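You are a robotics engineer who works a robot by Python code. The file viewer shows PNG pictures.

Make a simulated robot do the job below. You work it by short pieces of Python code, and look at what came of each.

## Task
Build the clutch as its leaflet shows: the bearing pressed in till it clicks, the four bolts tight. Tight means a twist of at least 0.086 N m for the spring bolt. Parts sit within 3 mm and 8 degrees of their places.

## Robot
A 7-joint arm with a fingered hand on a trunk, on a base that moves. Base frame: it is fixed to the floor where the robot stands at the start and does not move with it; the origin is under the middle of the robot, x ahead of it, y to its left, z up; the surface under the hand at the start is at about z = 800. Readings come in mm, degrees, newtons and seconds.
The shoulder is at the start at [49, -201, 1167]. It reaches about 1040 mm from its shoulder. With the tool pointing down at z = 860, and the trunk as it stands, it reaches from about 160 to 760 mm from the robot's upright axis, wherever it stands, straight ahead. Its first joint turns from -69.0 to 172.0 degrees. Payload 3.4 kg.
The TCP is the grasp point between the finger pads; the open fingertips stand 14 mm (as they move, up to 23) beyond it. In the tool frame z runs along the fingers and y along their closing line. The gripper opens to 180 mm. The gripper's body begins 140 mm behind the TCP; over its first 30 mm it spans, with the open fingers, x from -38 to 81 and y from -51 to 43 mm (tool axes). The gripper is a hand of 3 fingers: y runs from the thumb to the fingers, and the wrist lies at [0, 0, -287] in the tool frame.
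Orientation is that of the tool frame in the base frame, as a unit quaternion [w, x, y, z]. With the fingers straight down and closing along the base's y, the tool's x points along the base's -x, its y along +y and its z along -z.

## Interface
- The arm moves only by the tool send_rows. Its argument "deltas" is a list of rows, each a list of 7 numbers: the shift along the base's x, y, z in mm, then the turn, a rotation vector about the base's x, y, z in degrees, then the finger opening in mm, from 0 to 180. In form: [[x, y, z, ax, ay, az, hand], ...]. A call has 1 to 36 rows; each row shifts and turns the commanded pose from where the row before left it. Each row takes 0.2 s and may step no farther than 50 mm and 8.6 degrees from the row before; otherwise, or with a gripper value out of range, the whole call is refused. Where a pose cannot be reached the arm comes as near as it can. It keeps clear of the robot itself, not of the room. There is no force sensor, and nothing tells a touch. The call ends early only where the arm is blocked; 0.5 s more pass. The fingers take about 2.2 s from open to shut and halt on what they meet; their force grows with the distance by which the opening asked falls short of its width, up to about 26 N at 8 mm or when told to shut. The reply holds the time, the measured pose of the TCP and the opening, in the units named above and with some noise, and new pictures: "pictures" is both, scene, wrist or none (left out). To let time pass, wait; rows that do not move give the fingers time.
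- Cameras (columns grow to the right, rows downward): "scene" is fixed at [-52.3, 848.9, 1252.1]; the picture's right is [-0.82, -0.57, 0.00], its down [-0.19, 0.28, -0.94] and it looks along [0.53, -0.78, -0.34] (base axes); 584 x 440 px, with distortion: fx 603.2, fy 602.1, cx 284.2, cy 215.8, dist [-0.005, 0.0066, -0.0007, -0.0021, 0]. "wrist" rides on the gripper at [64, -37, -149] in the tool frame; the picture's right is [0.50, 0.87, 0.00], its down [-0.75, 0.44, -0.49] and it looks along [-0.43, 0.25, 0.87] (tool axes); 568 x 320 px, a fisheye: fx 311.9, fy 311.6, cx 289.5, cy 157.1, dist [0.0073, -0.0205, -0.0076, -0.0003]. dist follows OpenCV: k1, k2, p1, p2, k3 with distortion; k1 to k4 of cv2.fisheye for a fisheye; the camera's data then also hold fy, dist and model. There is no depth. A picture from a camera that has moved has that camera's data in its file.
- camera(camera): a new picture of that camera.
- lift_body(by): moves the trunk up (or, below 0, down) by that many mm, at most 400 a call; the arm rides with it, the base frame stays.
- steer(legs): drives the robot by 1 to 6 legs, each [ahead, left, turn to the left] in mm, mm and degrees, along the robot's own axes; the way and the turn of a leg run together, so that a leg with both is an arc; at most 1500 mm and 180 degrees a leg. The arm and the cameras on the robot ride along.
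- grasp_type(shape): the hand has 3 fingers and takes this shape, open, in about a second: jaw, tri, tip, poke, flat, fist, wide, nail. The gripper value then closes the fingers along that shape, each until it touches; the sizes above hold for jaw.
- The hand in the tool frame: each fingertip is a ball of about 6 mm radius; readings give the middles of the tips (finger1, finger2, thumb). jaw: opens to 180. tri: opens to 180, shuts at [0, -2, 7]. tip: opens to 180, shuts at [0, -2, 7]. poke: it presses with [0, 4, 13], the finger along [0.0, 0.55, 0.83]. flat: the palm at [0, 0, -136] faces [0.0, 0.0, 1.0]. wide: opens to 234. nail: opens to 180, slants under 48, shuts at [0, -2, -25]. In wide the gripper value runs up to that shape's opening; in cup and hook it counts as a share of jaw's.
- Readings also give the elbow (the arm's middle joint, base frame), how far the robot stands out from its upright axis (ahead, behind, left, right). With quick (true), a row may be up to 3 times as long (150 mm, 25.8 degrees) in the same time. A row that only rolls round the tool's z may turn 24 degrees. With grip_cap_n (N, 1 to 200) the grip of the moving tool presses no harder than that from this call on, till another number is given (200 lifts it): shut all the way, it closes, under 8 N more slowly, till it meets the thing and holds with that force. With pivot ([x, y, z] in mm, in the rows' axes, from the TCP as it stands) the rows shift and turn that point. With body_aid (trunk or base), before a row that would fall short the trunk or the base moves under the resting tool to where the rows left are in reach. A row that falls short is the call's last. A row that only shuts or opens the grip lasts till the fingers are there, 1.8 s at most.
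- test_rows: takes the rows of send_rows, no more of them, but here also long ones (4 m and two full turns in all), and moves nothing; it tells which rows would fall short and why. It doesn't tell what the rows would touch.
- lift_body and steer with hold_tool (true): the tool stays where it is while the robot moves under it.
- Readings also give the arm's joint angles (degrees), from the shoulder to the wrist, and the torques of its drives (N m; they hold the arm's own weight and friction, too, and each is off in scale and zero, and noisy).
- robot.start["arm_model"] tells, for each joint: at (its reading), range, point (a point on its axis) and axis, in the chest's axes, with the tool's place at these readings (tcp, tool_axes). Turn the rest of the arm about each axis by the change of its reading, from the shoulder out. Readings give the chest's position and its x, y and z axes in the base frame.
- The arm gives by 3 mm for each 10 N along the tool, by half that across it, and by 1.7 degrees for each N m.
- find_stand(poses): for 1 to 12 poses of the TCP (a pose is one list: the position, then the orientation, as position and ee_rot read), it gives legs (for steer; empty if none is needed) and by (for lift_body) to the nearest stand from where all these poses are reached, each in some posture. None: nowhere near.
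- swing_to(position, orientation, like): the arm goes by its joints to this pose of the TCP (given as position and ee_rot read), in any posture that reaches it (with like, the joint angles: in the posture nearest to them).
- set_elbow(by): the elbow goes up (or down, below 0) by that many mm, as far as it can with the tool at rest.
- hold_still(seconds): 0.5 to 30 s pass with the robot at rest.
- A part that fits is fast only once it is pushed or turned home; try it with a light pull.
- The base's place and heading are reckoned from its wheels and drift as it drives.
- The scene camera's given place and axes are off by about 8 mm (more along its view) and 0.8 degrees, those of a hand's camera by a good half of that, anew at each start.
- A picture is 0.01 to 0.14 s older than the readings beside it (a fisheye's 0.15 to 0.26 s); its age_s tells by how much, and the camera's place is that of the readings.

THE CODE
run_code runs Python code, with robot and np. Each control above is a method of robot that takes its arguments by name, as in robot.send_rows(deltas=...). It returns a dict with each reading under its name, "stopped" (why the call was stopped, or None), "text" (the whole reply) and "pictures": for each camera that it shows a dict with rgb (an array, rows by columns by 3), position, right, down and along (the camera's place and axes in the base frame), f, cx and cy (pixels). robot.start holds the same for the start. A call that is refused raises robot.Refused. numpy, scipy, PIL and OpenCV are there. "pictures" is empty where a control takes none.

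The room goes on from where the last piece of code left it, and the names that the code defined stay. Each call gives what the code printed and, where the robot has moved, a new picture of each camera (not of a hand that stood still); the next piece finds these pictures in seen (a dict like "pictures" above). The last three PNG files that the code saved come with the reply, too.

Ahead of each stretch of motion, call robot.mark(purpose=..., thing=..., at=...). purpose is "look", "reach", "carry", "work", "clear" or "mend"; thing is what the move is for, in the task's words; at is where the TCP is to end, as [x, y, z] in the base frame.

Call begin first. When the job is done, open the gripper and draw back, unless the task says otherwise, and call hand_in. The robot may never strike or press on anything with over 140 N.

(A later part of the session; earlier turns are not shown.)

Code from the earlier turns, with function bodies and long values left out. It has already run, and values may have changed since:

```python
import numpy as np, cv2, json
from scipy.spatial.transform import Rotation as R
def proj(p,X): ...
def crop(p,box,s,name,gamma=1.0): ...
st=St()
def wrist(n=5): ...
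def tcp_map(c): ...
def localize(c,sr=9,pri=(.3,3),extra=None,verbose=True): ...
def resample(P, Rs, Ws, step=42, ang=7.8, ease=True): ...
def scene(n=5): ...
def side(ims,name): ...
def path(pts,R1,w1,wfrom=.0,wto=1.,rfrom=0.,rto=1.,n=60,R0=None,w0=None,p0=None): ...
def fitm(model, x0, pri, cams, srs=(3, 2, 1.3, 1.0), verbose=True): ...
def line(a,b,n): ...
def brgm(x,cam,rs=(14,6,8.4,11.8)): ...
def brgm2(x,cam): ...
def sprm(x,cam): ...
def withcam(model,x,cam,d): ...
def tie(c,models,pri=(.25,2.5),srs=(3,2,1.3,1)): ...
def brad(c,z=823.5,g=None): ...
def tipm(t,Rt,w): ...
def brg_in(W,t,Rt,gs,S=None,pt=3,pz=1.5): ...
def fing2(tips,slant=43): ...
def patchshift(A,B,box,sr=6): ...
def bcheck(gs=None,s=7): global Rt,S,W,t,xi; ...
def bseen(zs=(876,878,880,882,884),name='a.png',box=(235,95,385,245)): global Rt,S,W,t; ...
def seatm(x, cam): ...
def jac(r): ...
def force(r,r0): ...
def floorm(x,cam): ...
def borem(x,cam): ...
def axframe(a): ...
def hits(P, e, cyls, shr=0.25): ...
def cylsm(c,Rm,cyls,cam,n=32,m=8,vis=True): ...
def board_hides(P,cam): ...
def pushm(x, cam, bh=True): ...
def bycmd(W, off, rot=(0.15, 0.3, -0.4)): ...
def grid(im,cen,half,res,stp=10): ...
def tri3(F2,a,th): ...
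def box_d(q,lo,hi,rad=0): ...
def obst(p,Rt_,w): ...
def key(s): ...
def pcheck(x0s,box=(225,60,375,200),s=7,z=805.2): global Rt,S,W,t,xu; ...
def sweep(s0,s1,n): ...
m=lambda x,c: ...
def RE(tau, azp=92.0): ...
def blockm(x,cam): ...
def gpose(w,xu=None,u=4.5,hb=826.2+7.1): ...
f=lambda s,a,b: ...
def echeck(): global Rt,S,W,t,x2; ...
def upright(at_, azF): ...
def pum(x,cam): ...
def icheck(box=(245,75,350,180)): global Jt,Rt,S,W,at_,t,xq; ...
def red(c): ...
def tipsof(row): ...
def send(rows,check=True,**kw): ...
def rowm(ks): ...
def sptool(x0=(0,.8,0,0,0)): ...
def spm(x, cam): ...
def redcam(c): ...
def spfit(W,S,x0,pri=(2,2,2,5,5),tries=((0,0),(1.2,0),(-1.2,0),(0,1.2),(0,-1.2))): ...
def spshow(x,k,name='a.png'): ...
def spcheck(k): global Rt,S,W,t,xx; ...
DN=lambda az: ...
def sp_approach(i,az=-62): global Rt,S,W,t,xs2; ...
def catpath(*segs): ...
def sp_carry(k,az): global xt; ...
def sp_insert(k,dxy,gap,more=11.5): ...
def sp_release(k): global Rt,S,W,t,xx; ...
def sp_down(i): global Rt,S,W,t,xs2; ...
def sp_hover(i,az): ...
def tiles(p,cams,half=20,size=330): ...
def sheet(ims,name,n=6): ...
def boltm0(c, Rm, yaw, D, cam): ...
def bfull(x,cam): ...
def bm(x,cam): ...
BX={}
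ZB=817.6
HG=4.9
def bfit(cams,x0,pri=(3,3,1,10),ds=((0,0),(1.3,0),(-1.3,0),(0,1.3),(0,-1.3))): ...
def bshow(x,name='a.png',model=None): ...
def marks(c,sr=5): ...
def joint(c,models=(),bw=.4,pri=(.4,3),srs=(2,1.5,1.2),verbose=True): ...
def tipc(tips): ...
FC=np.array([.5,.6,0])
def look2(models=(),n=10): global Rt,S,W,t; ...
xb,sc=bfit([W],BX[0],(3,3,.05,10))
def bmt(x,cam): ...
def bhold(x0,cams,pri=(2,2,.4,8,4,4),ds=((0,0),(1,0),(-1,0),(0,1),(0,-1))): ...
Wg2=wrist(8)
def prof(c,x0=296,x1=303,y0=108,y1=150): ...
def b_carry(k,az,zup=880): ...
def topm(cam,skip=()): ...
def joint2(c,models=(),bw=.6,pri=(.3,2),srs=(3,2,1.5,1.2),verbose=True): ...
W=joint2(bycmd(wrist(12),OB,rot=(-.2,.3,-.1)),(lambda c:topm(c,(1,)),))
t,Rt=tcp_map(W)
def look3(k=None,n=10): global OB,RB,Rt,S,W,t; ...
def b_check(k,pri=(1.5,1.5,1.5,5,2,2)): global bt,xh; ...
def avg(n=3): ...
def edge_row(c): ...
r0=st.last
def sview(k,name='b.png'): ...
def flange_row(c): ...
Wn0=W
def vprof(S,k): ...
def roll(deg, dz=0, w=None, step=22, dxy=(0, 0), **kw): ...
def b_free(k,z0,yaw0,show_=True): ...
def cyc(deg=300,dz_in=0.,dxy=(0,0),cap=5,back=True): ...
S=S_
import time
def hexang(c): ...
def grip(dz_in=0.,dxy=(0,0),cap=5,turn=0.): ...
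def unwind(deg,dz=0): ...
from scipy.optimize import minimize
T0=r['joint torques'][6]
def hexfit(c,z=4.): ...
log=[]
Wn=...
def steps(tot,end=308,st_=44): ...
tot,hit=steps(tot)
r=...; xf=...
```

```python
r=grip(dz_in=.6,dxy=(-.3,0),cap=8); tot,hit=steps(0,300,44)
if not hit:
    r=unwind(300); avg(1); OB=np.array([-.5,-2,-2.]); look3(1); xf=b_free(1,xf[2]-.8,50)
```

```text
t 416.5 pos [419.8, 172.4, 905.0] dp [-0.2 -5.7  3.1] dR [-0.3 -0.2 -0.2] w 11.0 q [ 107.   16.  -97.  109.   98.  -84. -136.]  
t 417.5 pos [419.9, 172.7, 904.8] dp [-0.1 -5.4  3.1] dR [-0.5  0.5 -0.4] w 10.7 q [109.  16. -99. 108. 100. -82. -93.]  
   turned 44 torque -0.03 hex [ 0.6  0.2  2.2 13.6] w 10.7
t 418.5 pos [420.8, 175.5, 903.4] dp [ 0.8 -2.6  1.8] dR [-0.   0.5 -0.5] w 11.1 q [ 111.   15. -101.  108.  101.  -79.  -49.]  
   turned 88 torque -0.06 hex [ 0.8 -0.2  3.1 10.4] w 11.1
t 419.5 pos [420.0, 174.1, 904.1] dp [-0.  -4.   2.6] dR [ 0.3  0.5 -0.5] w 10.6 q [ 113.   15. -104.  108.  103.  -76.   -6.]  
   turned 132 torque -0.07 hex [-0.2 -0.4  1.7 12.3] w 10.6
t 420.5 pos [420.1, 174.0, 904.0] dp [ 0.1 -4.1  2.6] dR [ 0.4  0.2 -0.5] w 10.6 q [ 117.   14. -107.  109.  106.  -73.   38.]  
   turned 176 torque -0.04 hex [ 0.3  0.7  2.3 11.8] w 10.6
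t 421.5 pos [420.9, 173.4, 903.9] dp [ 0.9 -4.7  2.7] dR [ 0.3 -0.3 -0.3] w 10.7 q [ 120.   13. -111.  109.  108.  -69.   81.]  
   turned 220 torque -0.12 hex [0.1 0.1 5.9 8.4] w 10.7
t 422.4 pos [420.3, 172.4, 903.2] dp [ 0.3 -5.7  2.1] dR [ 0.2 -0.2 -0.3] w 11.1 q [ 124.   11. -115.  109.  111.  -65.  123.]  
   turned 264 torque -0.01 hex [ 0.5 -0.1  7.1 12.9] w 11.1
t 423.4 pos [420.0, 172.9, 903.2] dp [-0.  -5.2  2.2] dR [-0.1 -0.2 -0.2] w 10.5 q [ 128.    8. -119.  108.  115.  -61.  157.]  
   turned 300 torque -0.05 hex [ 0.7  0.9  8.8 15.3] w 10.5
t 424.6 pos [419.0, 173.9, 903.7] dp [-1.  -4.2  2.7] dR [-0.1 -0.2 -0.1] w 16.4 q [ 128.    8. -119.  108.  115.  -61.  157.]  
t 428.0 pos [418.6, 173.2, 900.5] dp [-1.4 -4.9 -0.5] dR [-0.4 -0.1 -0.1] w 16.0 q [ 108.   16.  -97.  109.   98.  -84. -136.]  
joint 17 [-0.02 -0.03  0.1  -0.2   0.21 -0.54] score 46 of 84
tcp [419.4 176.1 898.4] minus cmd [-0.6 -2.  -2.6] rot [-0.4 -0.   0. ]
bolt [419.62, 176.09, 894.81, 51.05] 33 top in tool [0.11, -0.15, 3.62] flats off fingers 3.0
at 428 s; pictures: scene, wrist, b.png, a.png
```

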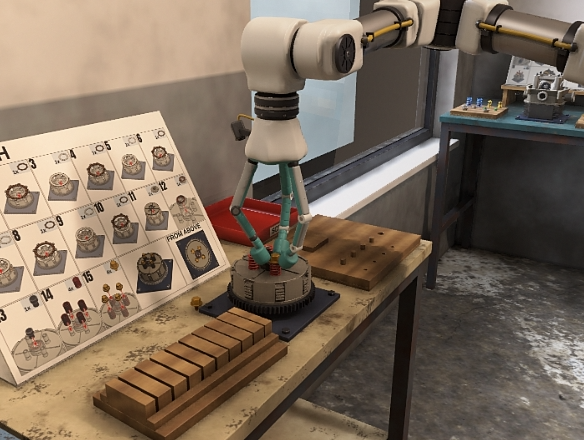

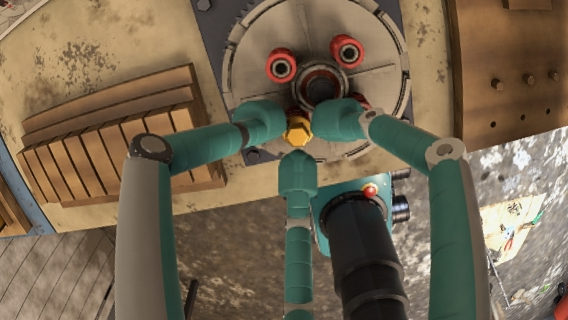

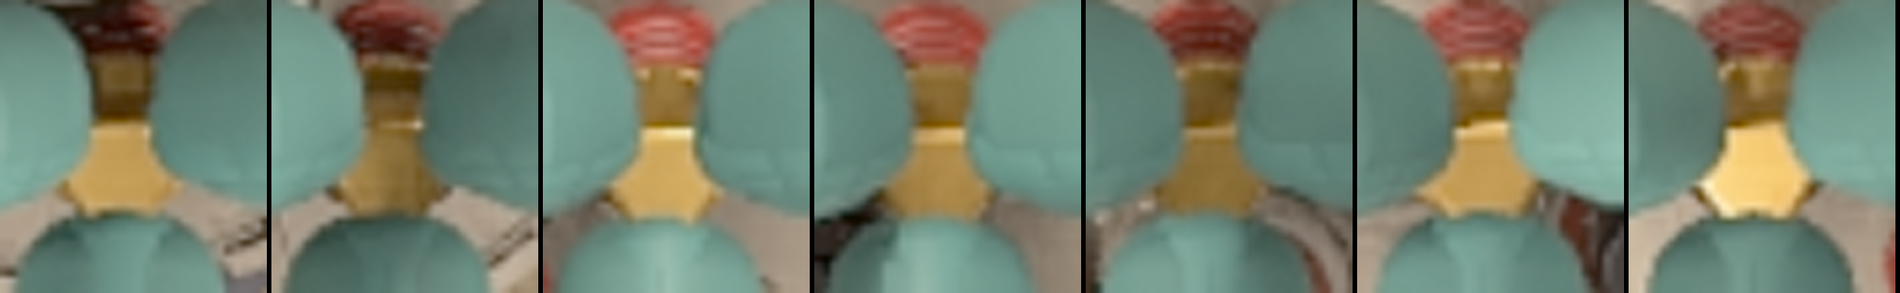

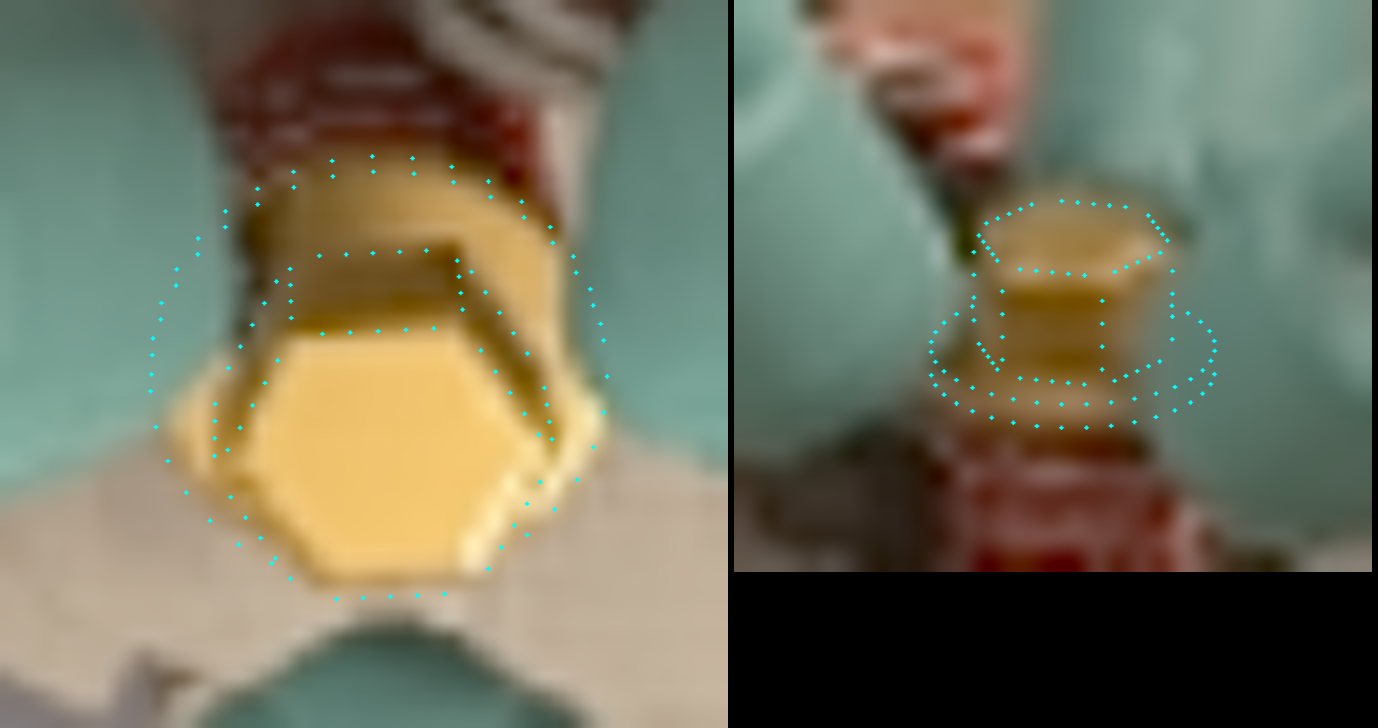

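```python
r=grip(dz_in=1.2,dxy=(.2,0),cap=8,turn=-3); tot,hit=steps(0,303,30)
```

```text
t 429.6 pos [418.9, 173.9, 902.4] dp [-1.3 -4.2  0.2] dR [-0.4 -0.  -0. ] w 8.3 q [ 107.   16.  -97.  109.   98.  -84. -139.]  
t 430.6 pos [418.9, 174.1, 902.5] dp [-1.3 -4.   0.4] dR [-0.3  0.4 -0.1] w 8.3 q [ 108.   16.  -98.  109.   99.  -83. -110.]  
   turned 30 torque -0.06 hex [ 0.7  0.5 11.8 14.1] w 8.3
t 431.5 pos [419.1, 174.3, 902.4] dp [-1.1 -3.8  0.3] dR [-0.1  0.5 -0.4] w 8.3 q [109.  16. -99. 108. 100. -81. -80.]  
   turned 60 torque 0.01 hex [ 0.8  0.8 12.5 12.5] w 8.3
at 431 s; pictures: scene, wrist, b.png
```

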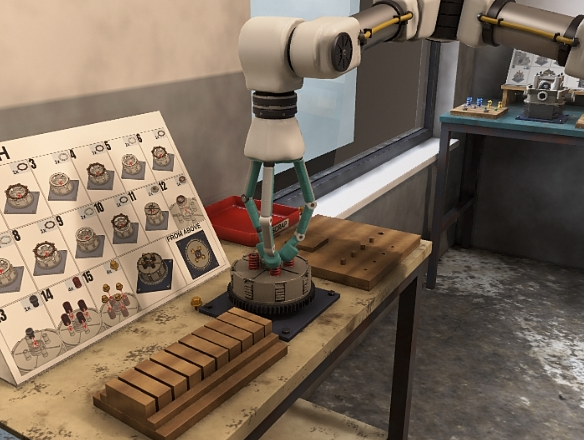

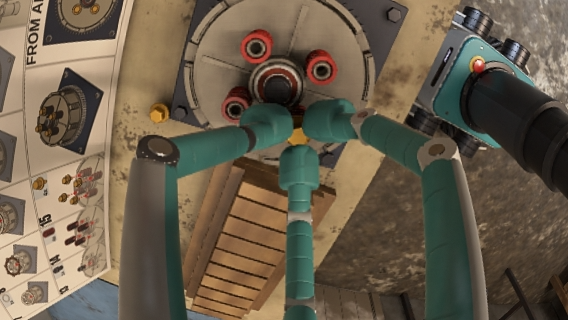

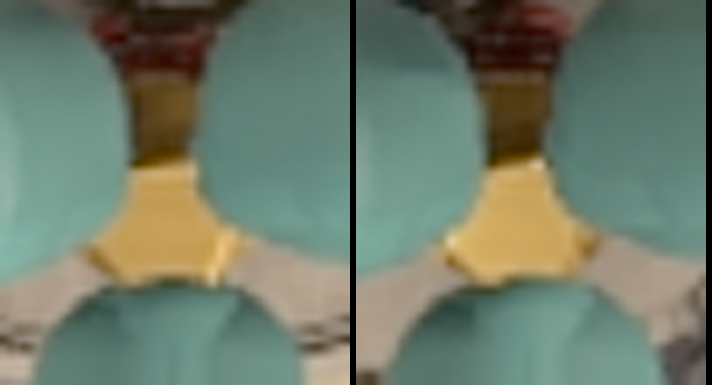

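```python
r=avg(5); print(r['joint torques'][6],r['fingertips'],r['width']); Wn=wrist(8); print(hexfit(Wn)); crop(Wn,(270,100,330,165),14,'b.png',.6);
```

```text
-0.008 [[8.8, 4.7, 6.0], [-8.2, 5.2, 6.5], [-0.6, -9.9, 7.5]] 8.2
[ 0.5  0.4 10.4 14.2]
at 434 s; pictures: scene, wrist, b.png
```

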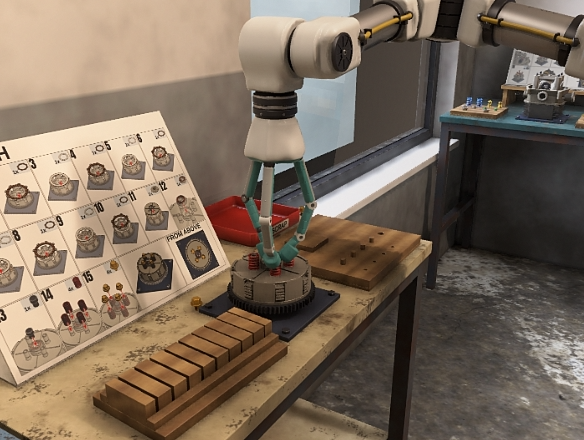

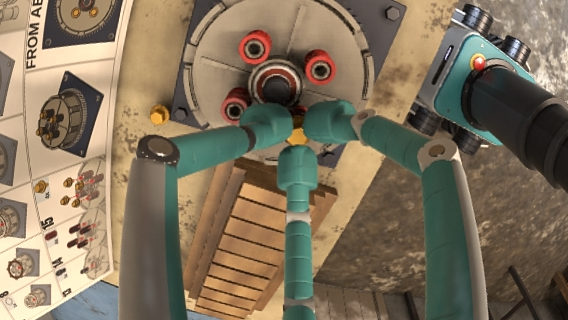

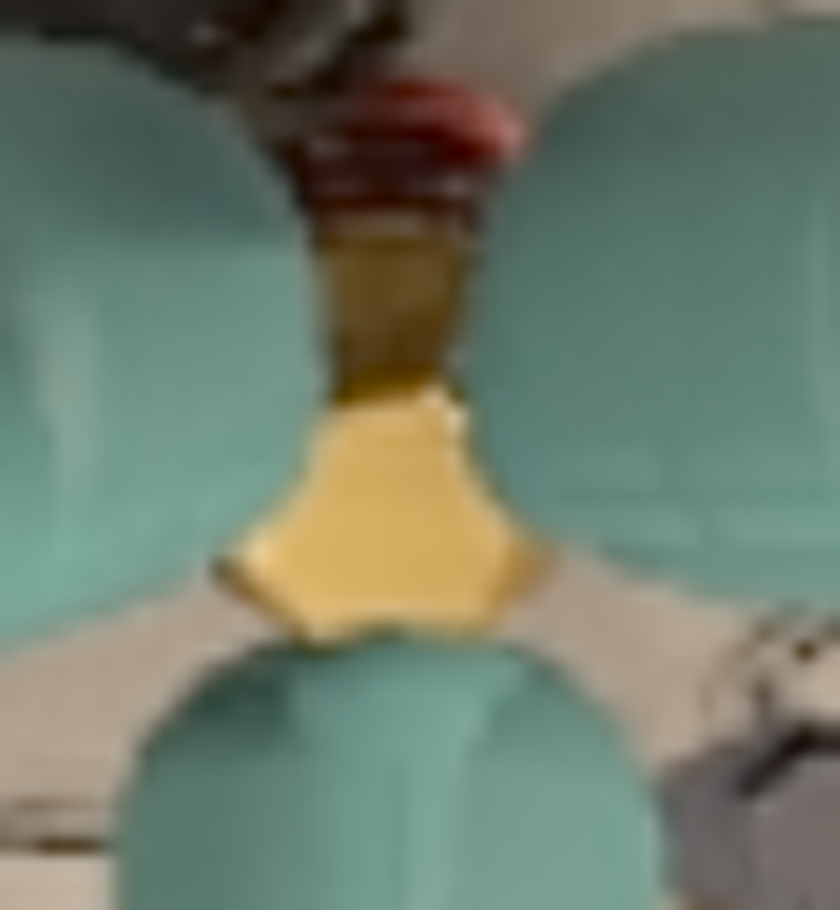

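```python
log=[]
while tot<290:
    r=roll(22,-.06,grip_cap_n=13); tot+=22; r=avg(3); T=r['joint torques'][6]; Wn=wrist(4); h=hexfit(Wn); log.append(Wn); print('   turned',tot,'torque %.3f'%T,'hex',np.round(h,2),'w',r['width'])
    if T+.06>.13 or (abs(h[2])>20 and h[3]>9) or len(log)>=4: break
side([crop(c,(275,105,325,160),9,None,.6) for c in log],'b.png')
```

```text
t 434.8 pos [419.1, 174.0, 902.6] dp [-1.1 -4.1  0.6] dR [0.1 0.3 0.2] w 8.1 q [ 110.   16. -101.  109.  101.  -80.  -58.]  
   turned 82 torque 0.060 hex [ 0.5  1.1 15.9 12.3] w 8.2
t 437.2 pos [418.9, 173.7, 902.6] dp [-1.3 -4.4  0.7] dR [0.2 0.3 0.2] w 8.1 q [ 111.   16. -102.  109.  102.  -78.  -37.]  
   turned 104 torque -0.010 hex [0.1 0.4 4.8 9.4] w 9.0
t 439.5 pos [420.9, 170.4, 901.8] dp [ 0.7 -7.7 -0.1] dR [ 0.1  0.6 -0.1] w 3.9 q [ 114.   15. -104.  109.  104.  -77.  -15.]  
   turned 126 torque -0.060 hex [ 1.1  0.4 -5.1  3.6] w 1.7
t 441.7 pos [421.7, 168.9, 902.3] dp [ 1.5 -9.2  0.5] dR [ 0.2  0.5 -0.2] w 1.6 q [ 115.   15. -104.  109.  104.  -76.    7.]  
   turned 148 torque -0.043 hex [ -0.4   0.8 -12.6   0.7] w 1.1
at 443 s; pictures: scene, wrist, b.png
```

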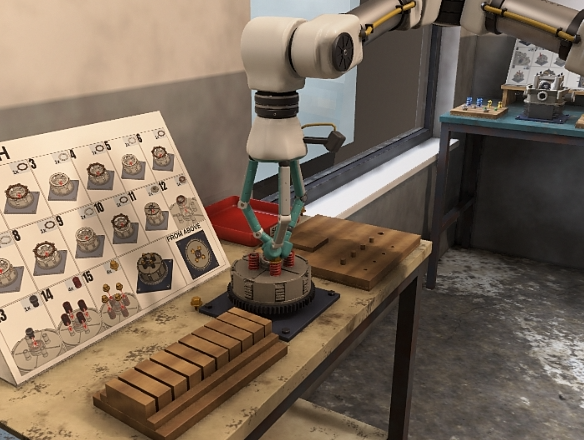

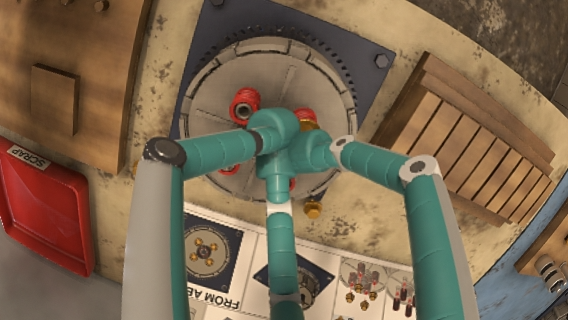

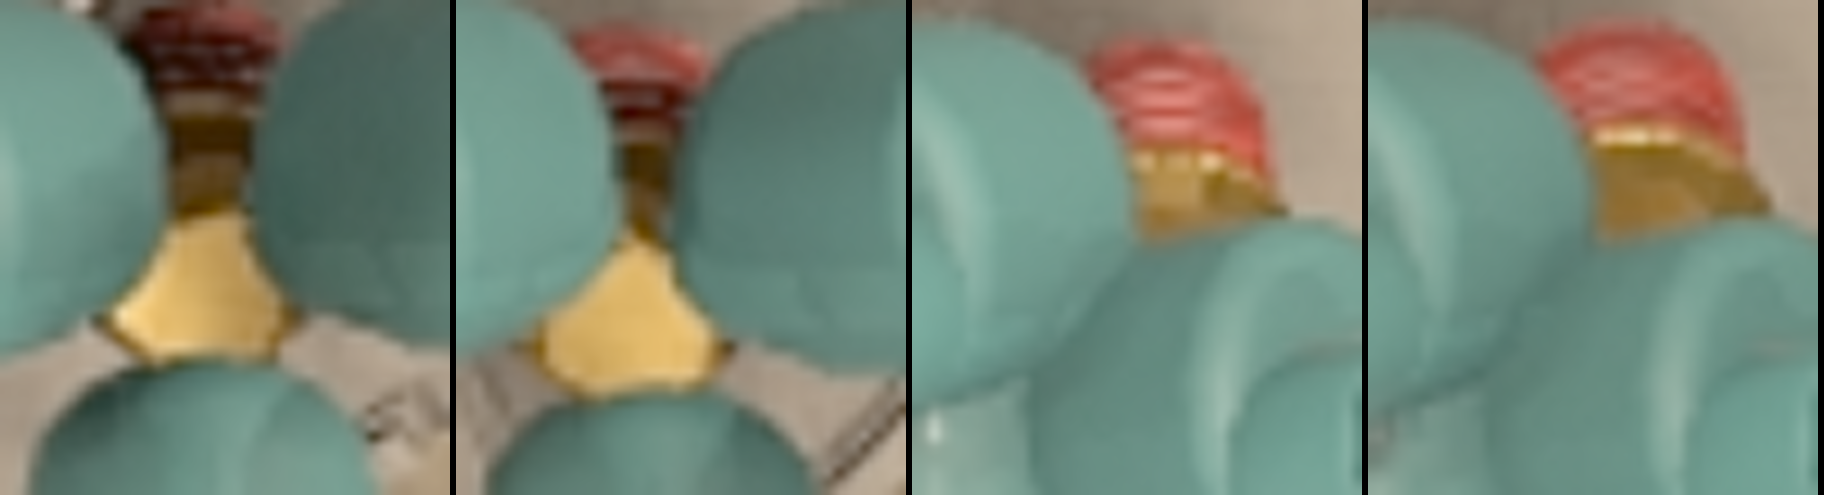

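```python
LOG0=log
robot.mark(purpose='clear',thing='spring bolt',at=(st.p+[0,0,18]).tolist())
r=send([[0,0,4,0,0,0,0],[0,0,7,0,0,0,0],[0,0,7,0,0,0,22],[0,0,0,0,0,0,22]],pictures='none'); r=avg(4); print(r['joint torques'][6],r['fingertips'])
RB=(.4,.3,-.1); OB=np.array([-1.5,-2,-1.5]); look3(1); xf=b_free(1,894.3,-15)
print([np.round(hexfit(c),1).tolist() for c in LOG0[:2]])
```

```text
t 444.4 pos [419.4, 174.6, 921.9] dp [-0.8 -3.5  2.1] dR [ 0.4  0.7 -0.1] w 22.4 q [ 116.   15. -103.  108.  106.  -78.    6.]  
-0.08 [[15.0, 8.1, 6.1], [-14.9, 7.8, 6.9], [0.1, -16.8, 7.2]]
joint 49 [-0.04  0.36 -0.02  0.78  0.09 -0.32] score 42 of 62
tcp [418.6 176.  917.5] minus cmd [-1.6 -2.  -2.3] rot [ 0.4  0.7 -0.1]
bolt [420.34, 175.69, 894.67, -27.84] 49 top in tool [-1.83, -0.18, 22.85] flats off fingers 9.3
[[0.5, 1.1, 15.9, 12.3], [0.1, 0.4, 4.8, 9.4]]
at 446 s; pictures: scene, wrist, a.png
```

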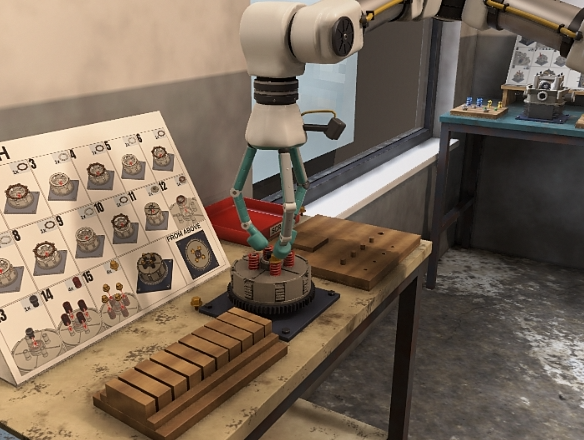

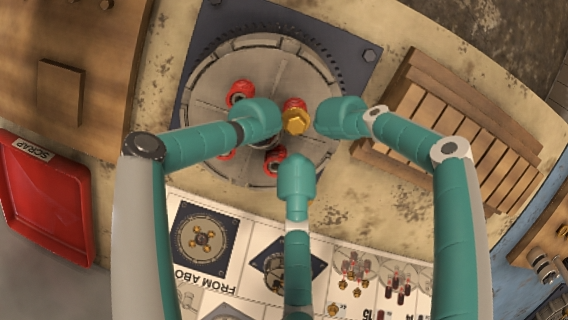

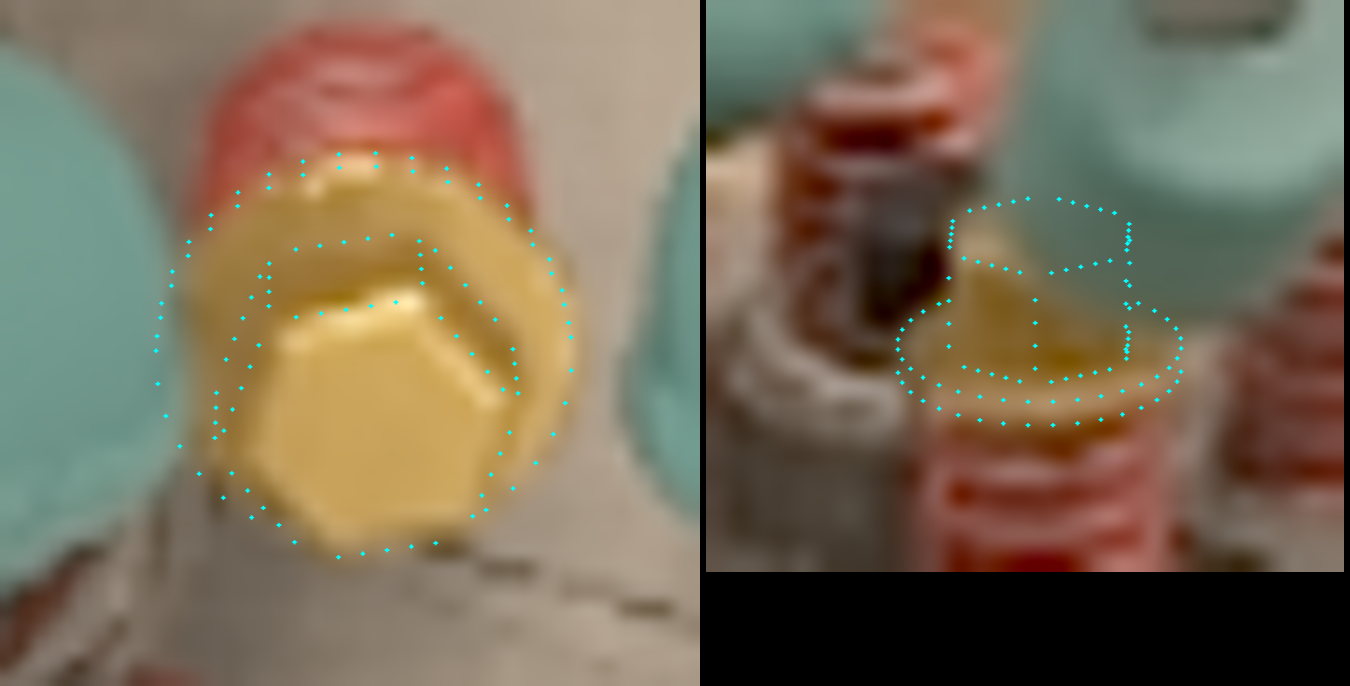

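```python
DONE=[1]; TIGHT={1:xf.copy()}
def b_hover(i,az,off,zmid=935,step=28):
    R1=DN(az); p1=np.r_[BX[i][:2],ZB+HG+22]-off-R1@FC
    P,Rs,Ws=path([np.r_[st.p[:2]*.55+p1[:2]*.45,zmid],np.r_[p1[:2],zmid-10],p1],R1,22,rto=.7)
    robot.mark(purpose='reach',thing='spring bolt',at=(p1-[0,0,22]).tolist())
    return send(resample(P,Rs,Ws,step=step),pictures='none')
def b_meas(i,off,rot=(0,.5,-.2),use=True):
    global W,S,t,Rt,xb
    time.sleep(.3); W=localize(bycmd(wrist(12),off,rot=rot)); W=joint2(W,((lambda c:bm(BX[i],c)),) if use else ()); S=scene(8); t,Rt=tcp_map(W)
    print('tcp',np.round(t,2),'minus cmd',np.round(t-st.p,2),'rot',np.round(np.degrees(R.from_matrix(Rt@st.R.T).as_rotvec()),2))
    xb,sc=bfit([W],np.r_[BX[i][:2],ZB,BX[i][3]],(3,3,.05,10)); print(np.round(xb,2).tolist(),round(sc),'top in tool',np.round((xb[:3]-t)@Rt,2),'thumb az %.1f'%np.degrees(np.arctan2(-Rt[1,1],-Rt[0,1])),tipc(st.last['fingertips'])); bshow(xb)
for i in(1,2,3): BX[i][2]=ZB
off=np.array([-1.,-2.3,-3.]); r=b_hover(2,-41.3,off); b_meas(2,off)
```

```text
t 449.1 pos [549.4, 58.4, 848.9] dp [-0.7 -3.5  1.4] dR [-0.3  0.5 -0.2] w 22.4 q [ 103.   22. -105.   90.   97.  -79.  -72.]  
loc 9 [-0.1  0.1  0.1  0.2 -0.9  1.5] med 0.04
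joint 13 [ 0.   -0.14 -0.14 -0.66  0.08 -0.37] score 41 of 88
tcp [548.9  58.5 845.6] minus cmd [-1.2 -3.4 -1.9] rot [-0.1  0.6 -0.2]
[547.38, 60.13, 817.6, 19.43] 26 top in tool [-0.3  2.3 28. ] thumb az -41.5 (array([0.1, 0.1, 0. ]), np.float64(16.881133333333334))
at 449 s; pictures: scene, wrist, a.png
```

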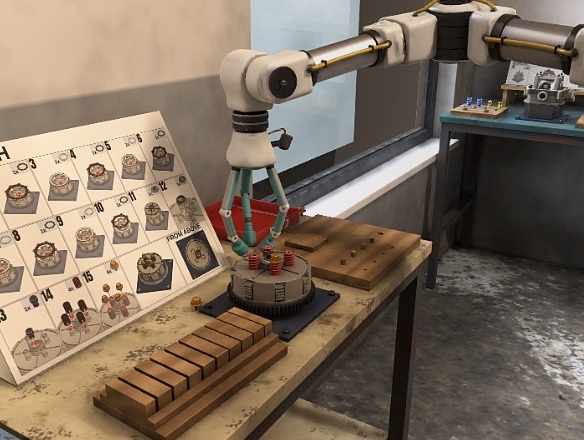

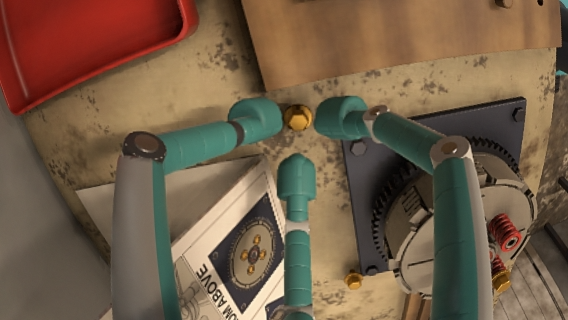

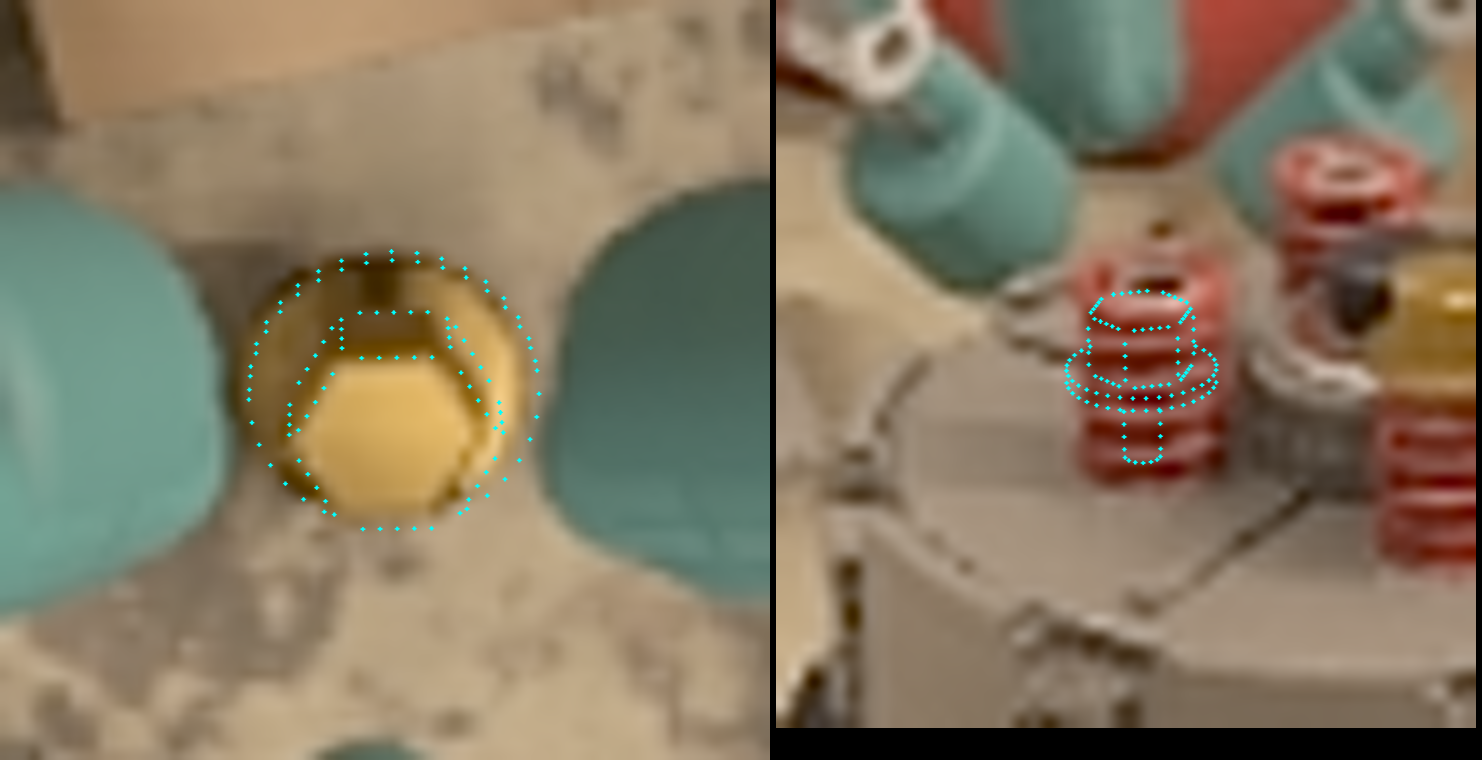

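```python
FC=np.array([.3,.7,0])
def b_down(i,top_tool,dyaw=0,hg=4.7):
    R1=R.from_rotvec(np.radians([0,0,dyaw])).as_matrix()@st.R; Rt1=R1@st.R.T@Rt
    pg=st.p+Rt@np.array(top_tool)-Rt1@(FC+[0,0,hg]); print(pg-st.p); off=t-st.p
    P,Rs,Ws=path([pg+[0,0,14],pg],R1,22,rto=.5); r=send(resample(P,Rs,Ws,step=8),pictures='none'); return off
off=b_down(2,(-.6,1.75,28.)); b_meas(2,off); print(hexfit(W,4.5))
```

```text
[ -0.2   1.2 -23.3]
t 450.4 pos [549.1, 59.6, 825.6] dp [-0.8 -3.5  1.4] dR [-0.3  0.5 -0.2] w 22.4 q [ 101.   22. -105.   90.   95.  -77.  -72.]  
localize: too few 2
joint 4 [-0.25 -0.22 -0.2  -0.77  0.24  1.18] score 42 of 88
tcp [548.8  59.3 823.1] minus cmd [-1.1 -3.8 -1.1] rot [-0.2  0.3 -0.4]
[548.4, 60.18, 817.6, 21.19] 25 top in tool [-0.5  0.9  5.5] thumb az -41.7 (array([0.1, 0.1, 0. ]), np.float64(16.881133333333334))
[ 0.8  0.9 20.8 18.1]
at 450 s; pictures: scene, wrist, a.png
```

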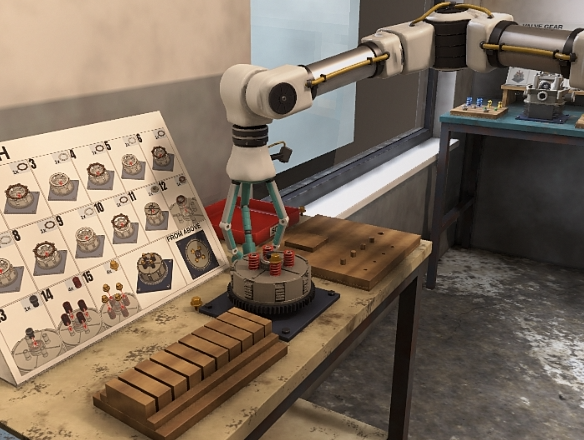

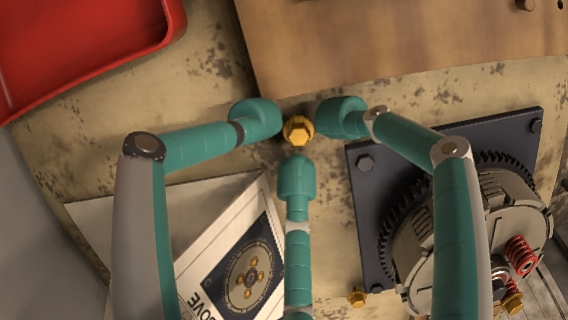

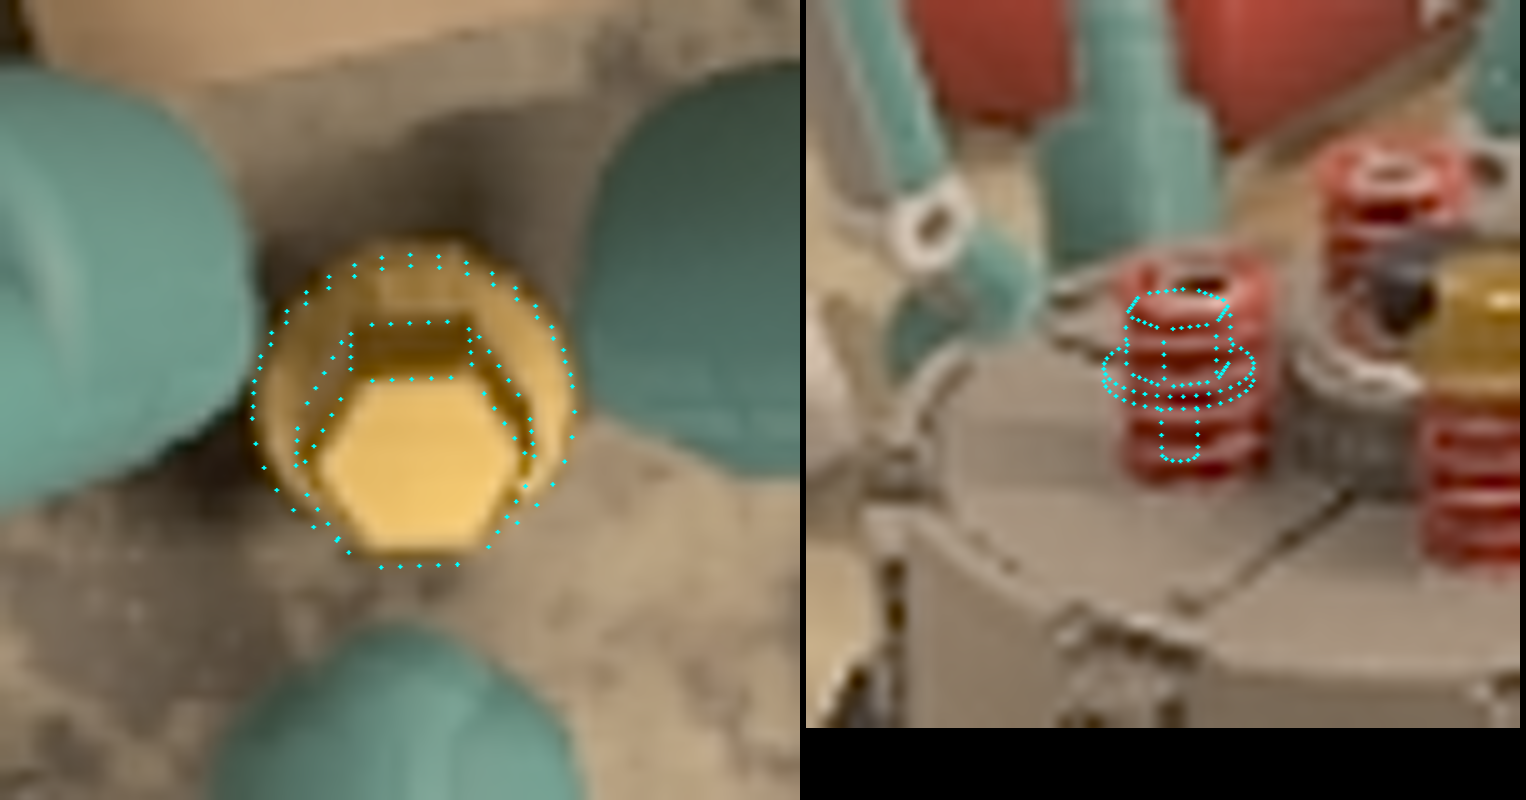

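```python
def b_grip(d):
    r=send([[*np.array(d,float).tolist(),0,0,0,22],[0,0,0,0,0,0,0],[0,0,0,0,0,0,0]],grip_cap_n=5,pictures='none'); print(r['fingertips'],tipc(r['fingertips'])); Wg=wrist(6)
    assert 9.2<tipc(r['fingertips'])[1]<11.4; return Wg
Wg=b_grip([0,.1,-.8]); print('edge',edge_row(Wg))
bt=np.array([.2,.7,4.5]); OB=np.array([-.5,-2.3,-1.6]); RB=(-.4,0,-.1); byaw=2
r=b_carry(3,66,zup=862); print(r['fingertips'],tipc(r['fingertips'])); time.sleep(.3); b_check(3,pri=(1,1,1,5,1,1)); print('edge',edge_row(W))
side([crop(Wg,(275,105,325,160),12,None,.6),crop(W,(275,105,325,160),12,None,.6),sview(3,None)],'b.png')
```

```text
t 451.8 pos [549.6, 59.4, 825.3] dp [-0.3 -3.8  1.9] dR [-0.2  0.4 -0.2] w 12.5 q [ 101.   22. -105.   90.   95.  -77.  -72.]  
[[9.8, 4.9, 7.2], [-8.2, 5.1, 6.5], [0.5, -10.3, 5.7]] (array([ 0.7, -0. ,  0. ]), np.float64(10.296000000000001))
edge 130.17277490137624
t 456.1 pos [458.6, 138.5, 917.1] dp [-1.3 -3.6  0.6] dR [-0.3 -0.2 -0.2] w 11.0 q [ 105.   20.  -95.  105.   97.  -87. -161.]  
[[9.8, 4.9, 7.2], [-7.8, 5.3, 7.6], [0.1, -11.3, 7.4]] (array([ 0.9, -0.8,  0. ]), np.float64(10.5472))
joint 11 [-0.01 -0.18  0.   -0.35  0.04 -0.88] score 32 of 49
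tcp [459.5 139.8 913.8] minus cmd [-0.4 -2.3 -2.7] rot [-0.4 -0.2 -0.1]
fit [458.8, 138.17, 908.98, 69.1, 6.21, -2.92] 22 top in tool [-0.04, 1.74, 4.81] top off [-0.5, -0.89] tip off [0.52, 1.28, 4.52] yaw in tool 3.2
edge 129.47157361983713
at 456 s; pictures: scene, wrist, a.png, b.png
```

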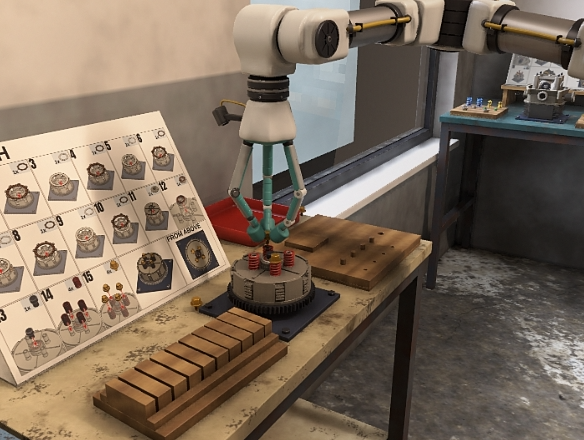

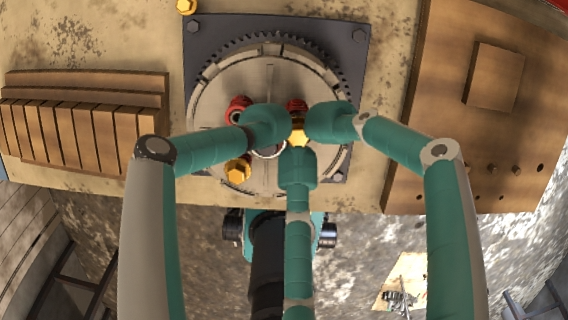

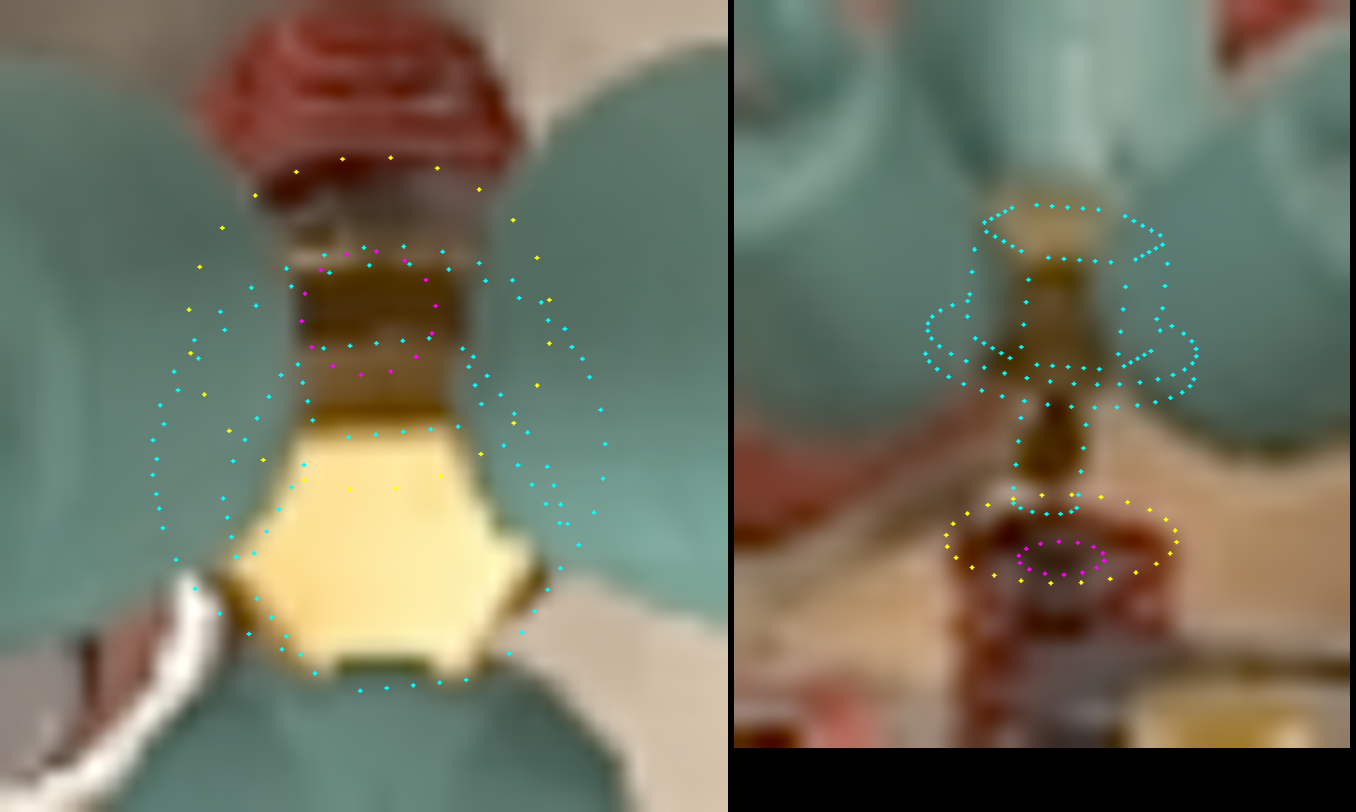

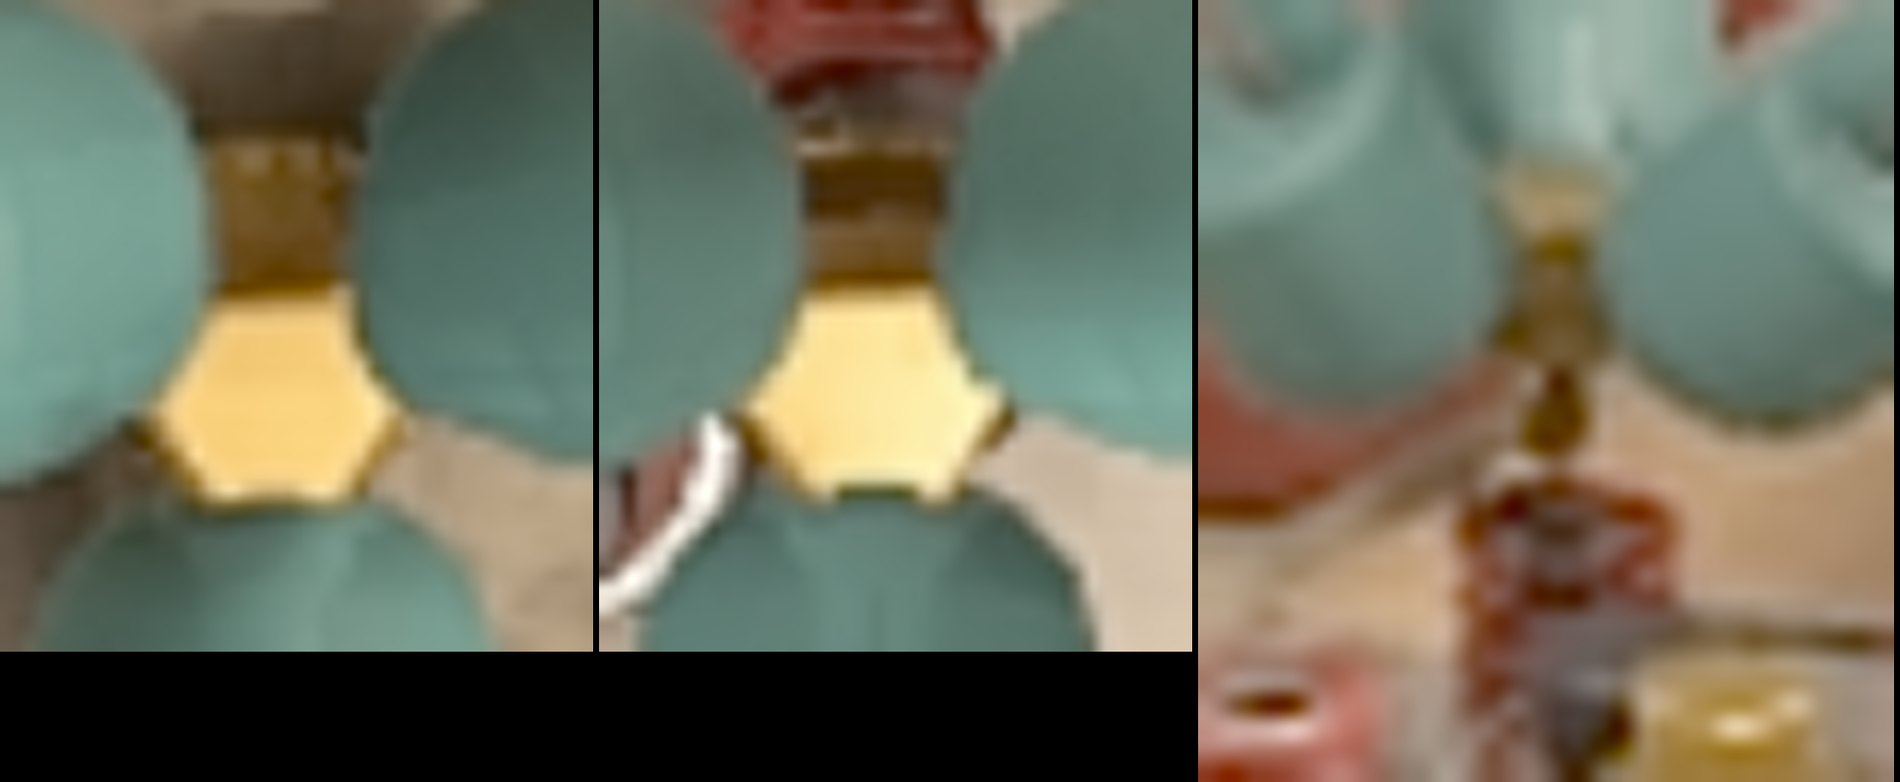

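```python
def b_insert(k,dxy,total):
    global r0,Sin
    r0=st.last; e0=edge_row(W); a=total-3.4
    r=send([[*dxy,-(a-6.5),0,0,0,0],[0,0,-2.5,0,0,0,0],[0,0,-2,0,0,0,0],[0,0,-2,0,0,0,0]],pictures='none'); F=force(r,r0); time.sleep(.3); Wn=wrist(6); print('edge',e0,edge_row(Wn))
    if F[2]<-2.5 or abs(edge_row(Wn)-e0)>1.6: b_check(k,pri=(1,1,1,5,1,1)); sview(k); return False
    r=send([[0,0,-2.6,0,0,0,0],[0,0,-2,0,0,0,0]],pictures='none'); r=avg(1); F=force(r,r0); b_check(k,pri=(1,1,1,5,1,1)); print('edge',edge_row(W)); sview(k); Sin=S; return True
b_insert(3,(-.35,-.1),12.6)
```

```text
t 457.5 pos [458.5, 137.5, 908.4] dp [-1.  -4.5  1.1] dR [-0.5 -0.3 -0.2] w 11.2 q [ 104.   20.  -95.  105.   96.  -86. -161.]  
force on the work [ 0.3  1.1 -1.2] d torque [-0.09, -0.56, -0.58, 0.04, 0.1, 0.42, -0.05]
edge 129.47157361983713 130.13050732142685
t 458.1 pos [458.3, 137.7, 907.4] dp [-1.2 -4.3  4.7] dR [-0.5 -0.4 -0.2] w 11.2 q [ 105.   19.  -96.  105.   97.  -85. -161.]  
force on the work [ 0.5  1.4 -4.6] d torque [-1.78, -0.52, -1.78, 0.15, 0.36, 0.62, -0.04]
joint 10 [ 0.03 -0.17 -0.08 -0.33 -0.13  2.26] score 29 of 47
tcp [459.1 139.7 903.1] minus cmd [-0.4 -2.3  0.4] rot [-0.4 -0.2 -0.2]
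fit [458.43, 139.27, 898.92, 65.62, 7.88, -1.81] 17 top in tool [-0.49, 0.69, 4.2] top off [-0.87, 0.21] tip off [-0.23, 2.96, -5.48] yaw in tool -0.2
edge 129.3953383927508
at 459 s; pictures: scene, wrist, a.png, b.png
```

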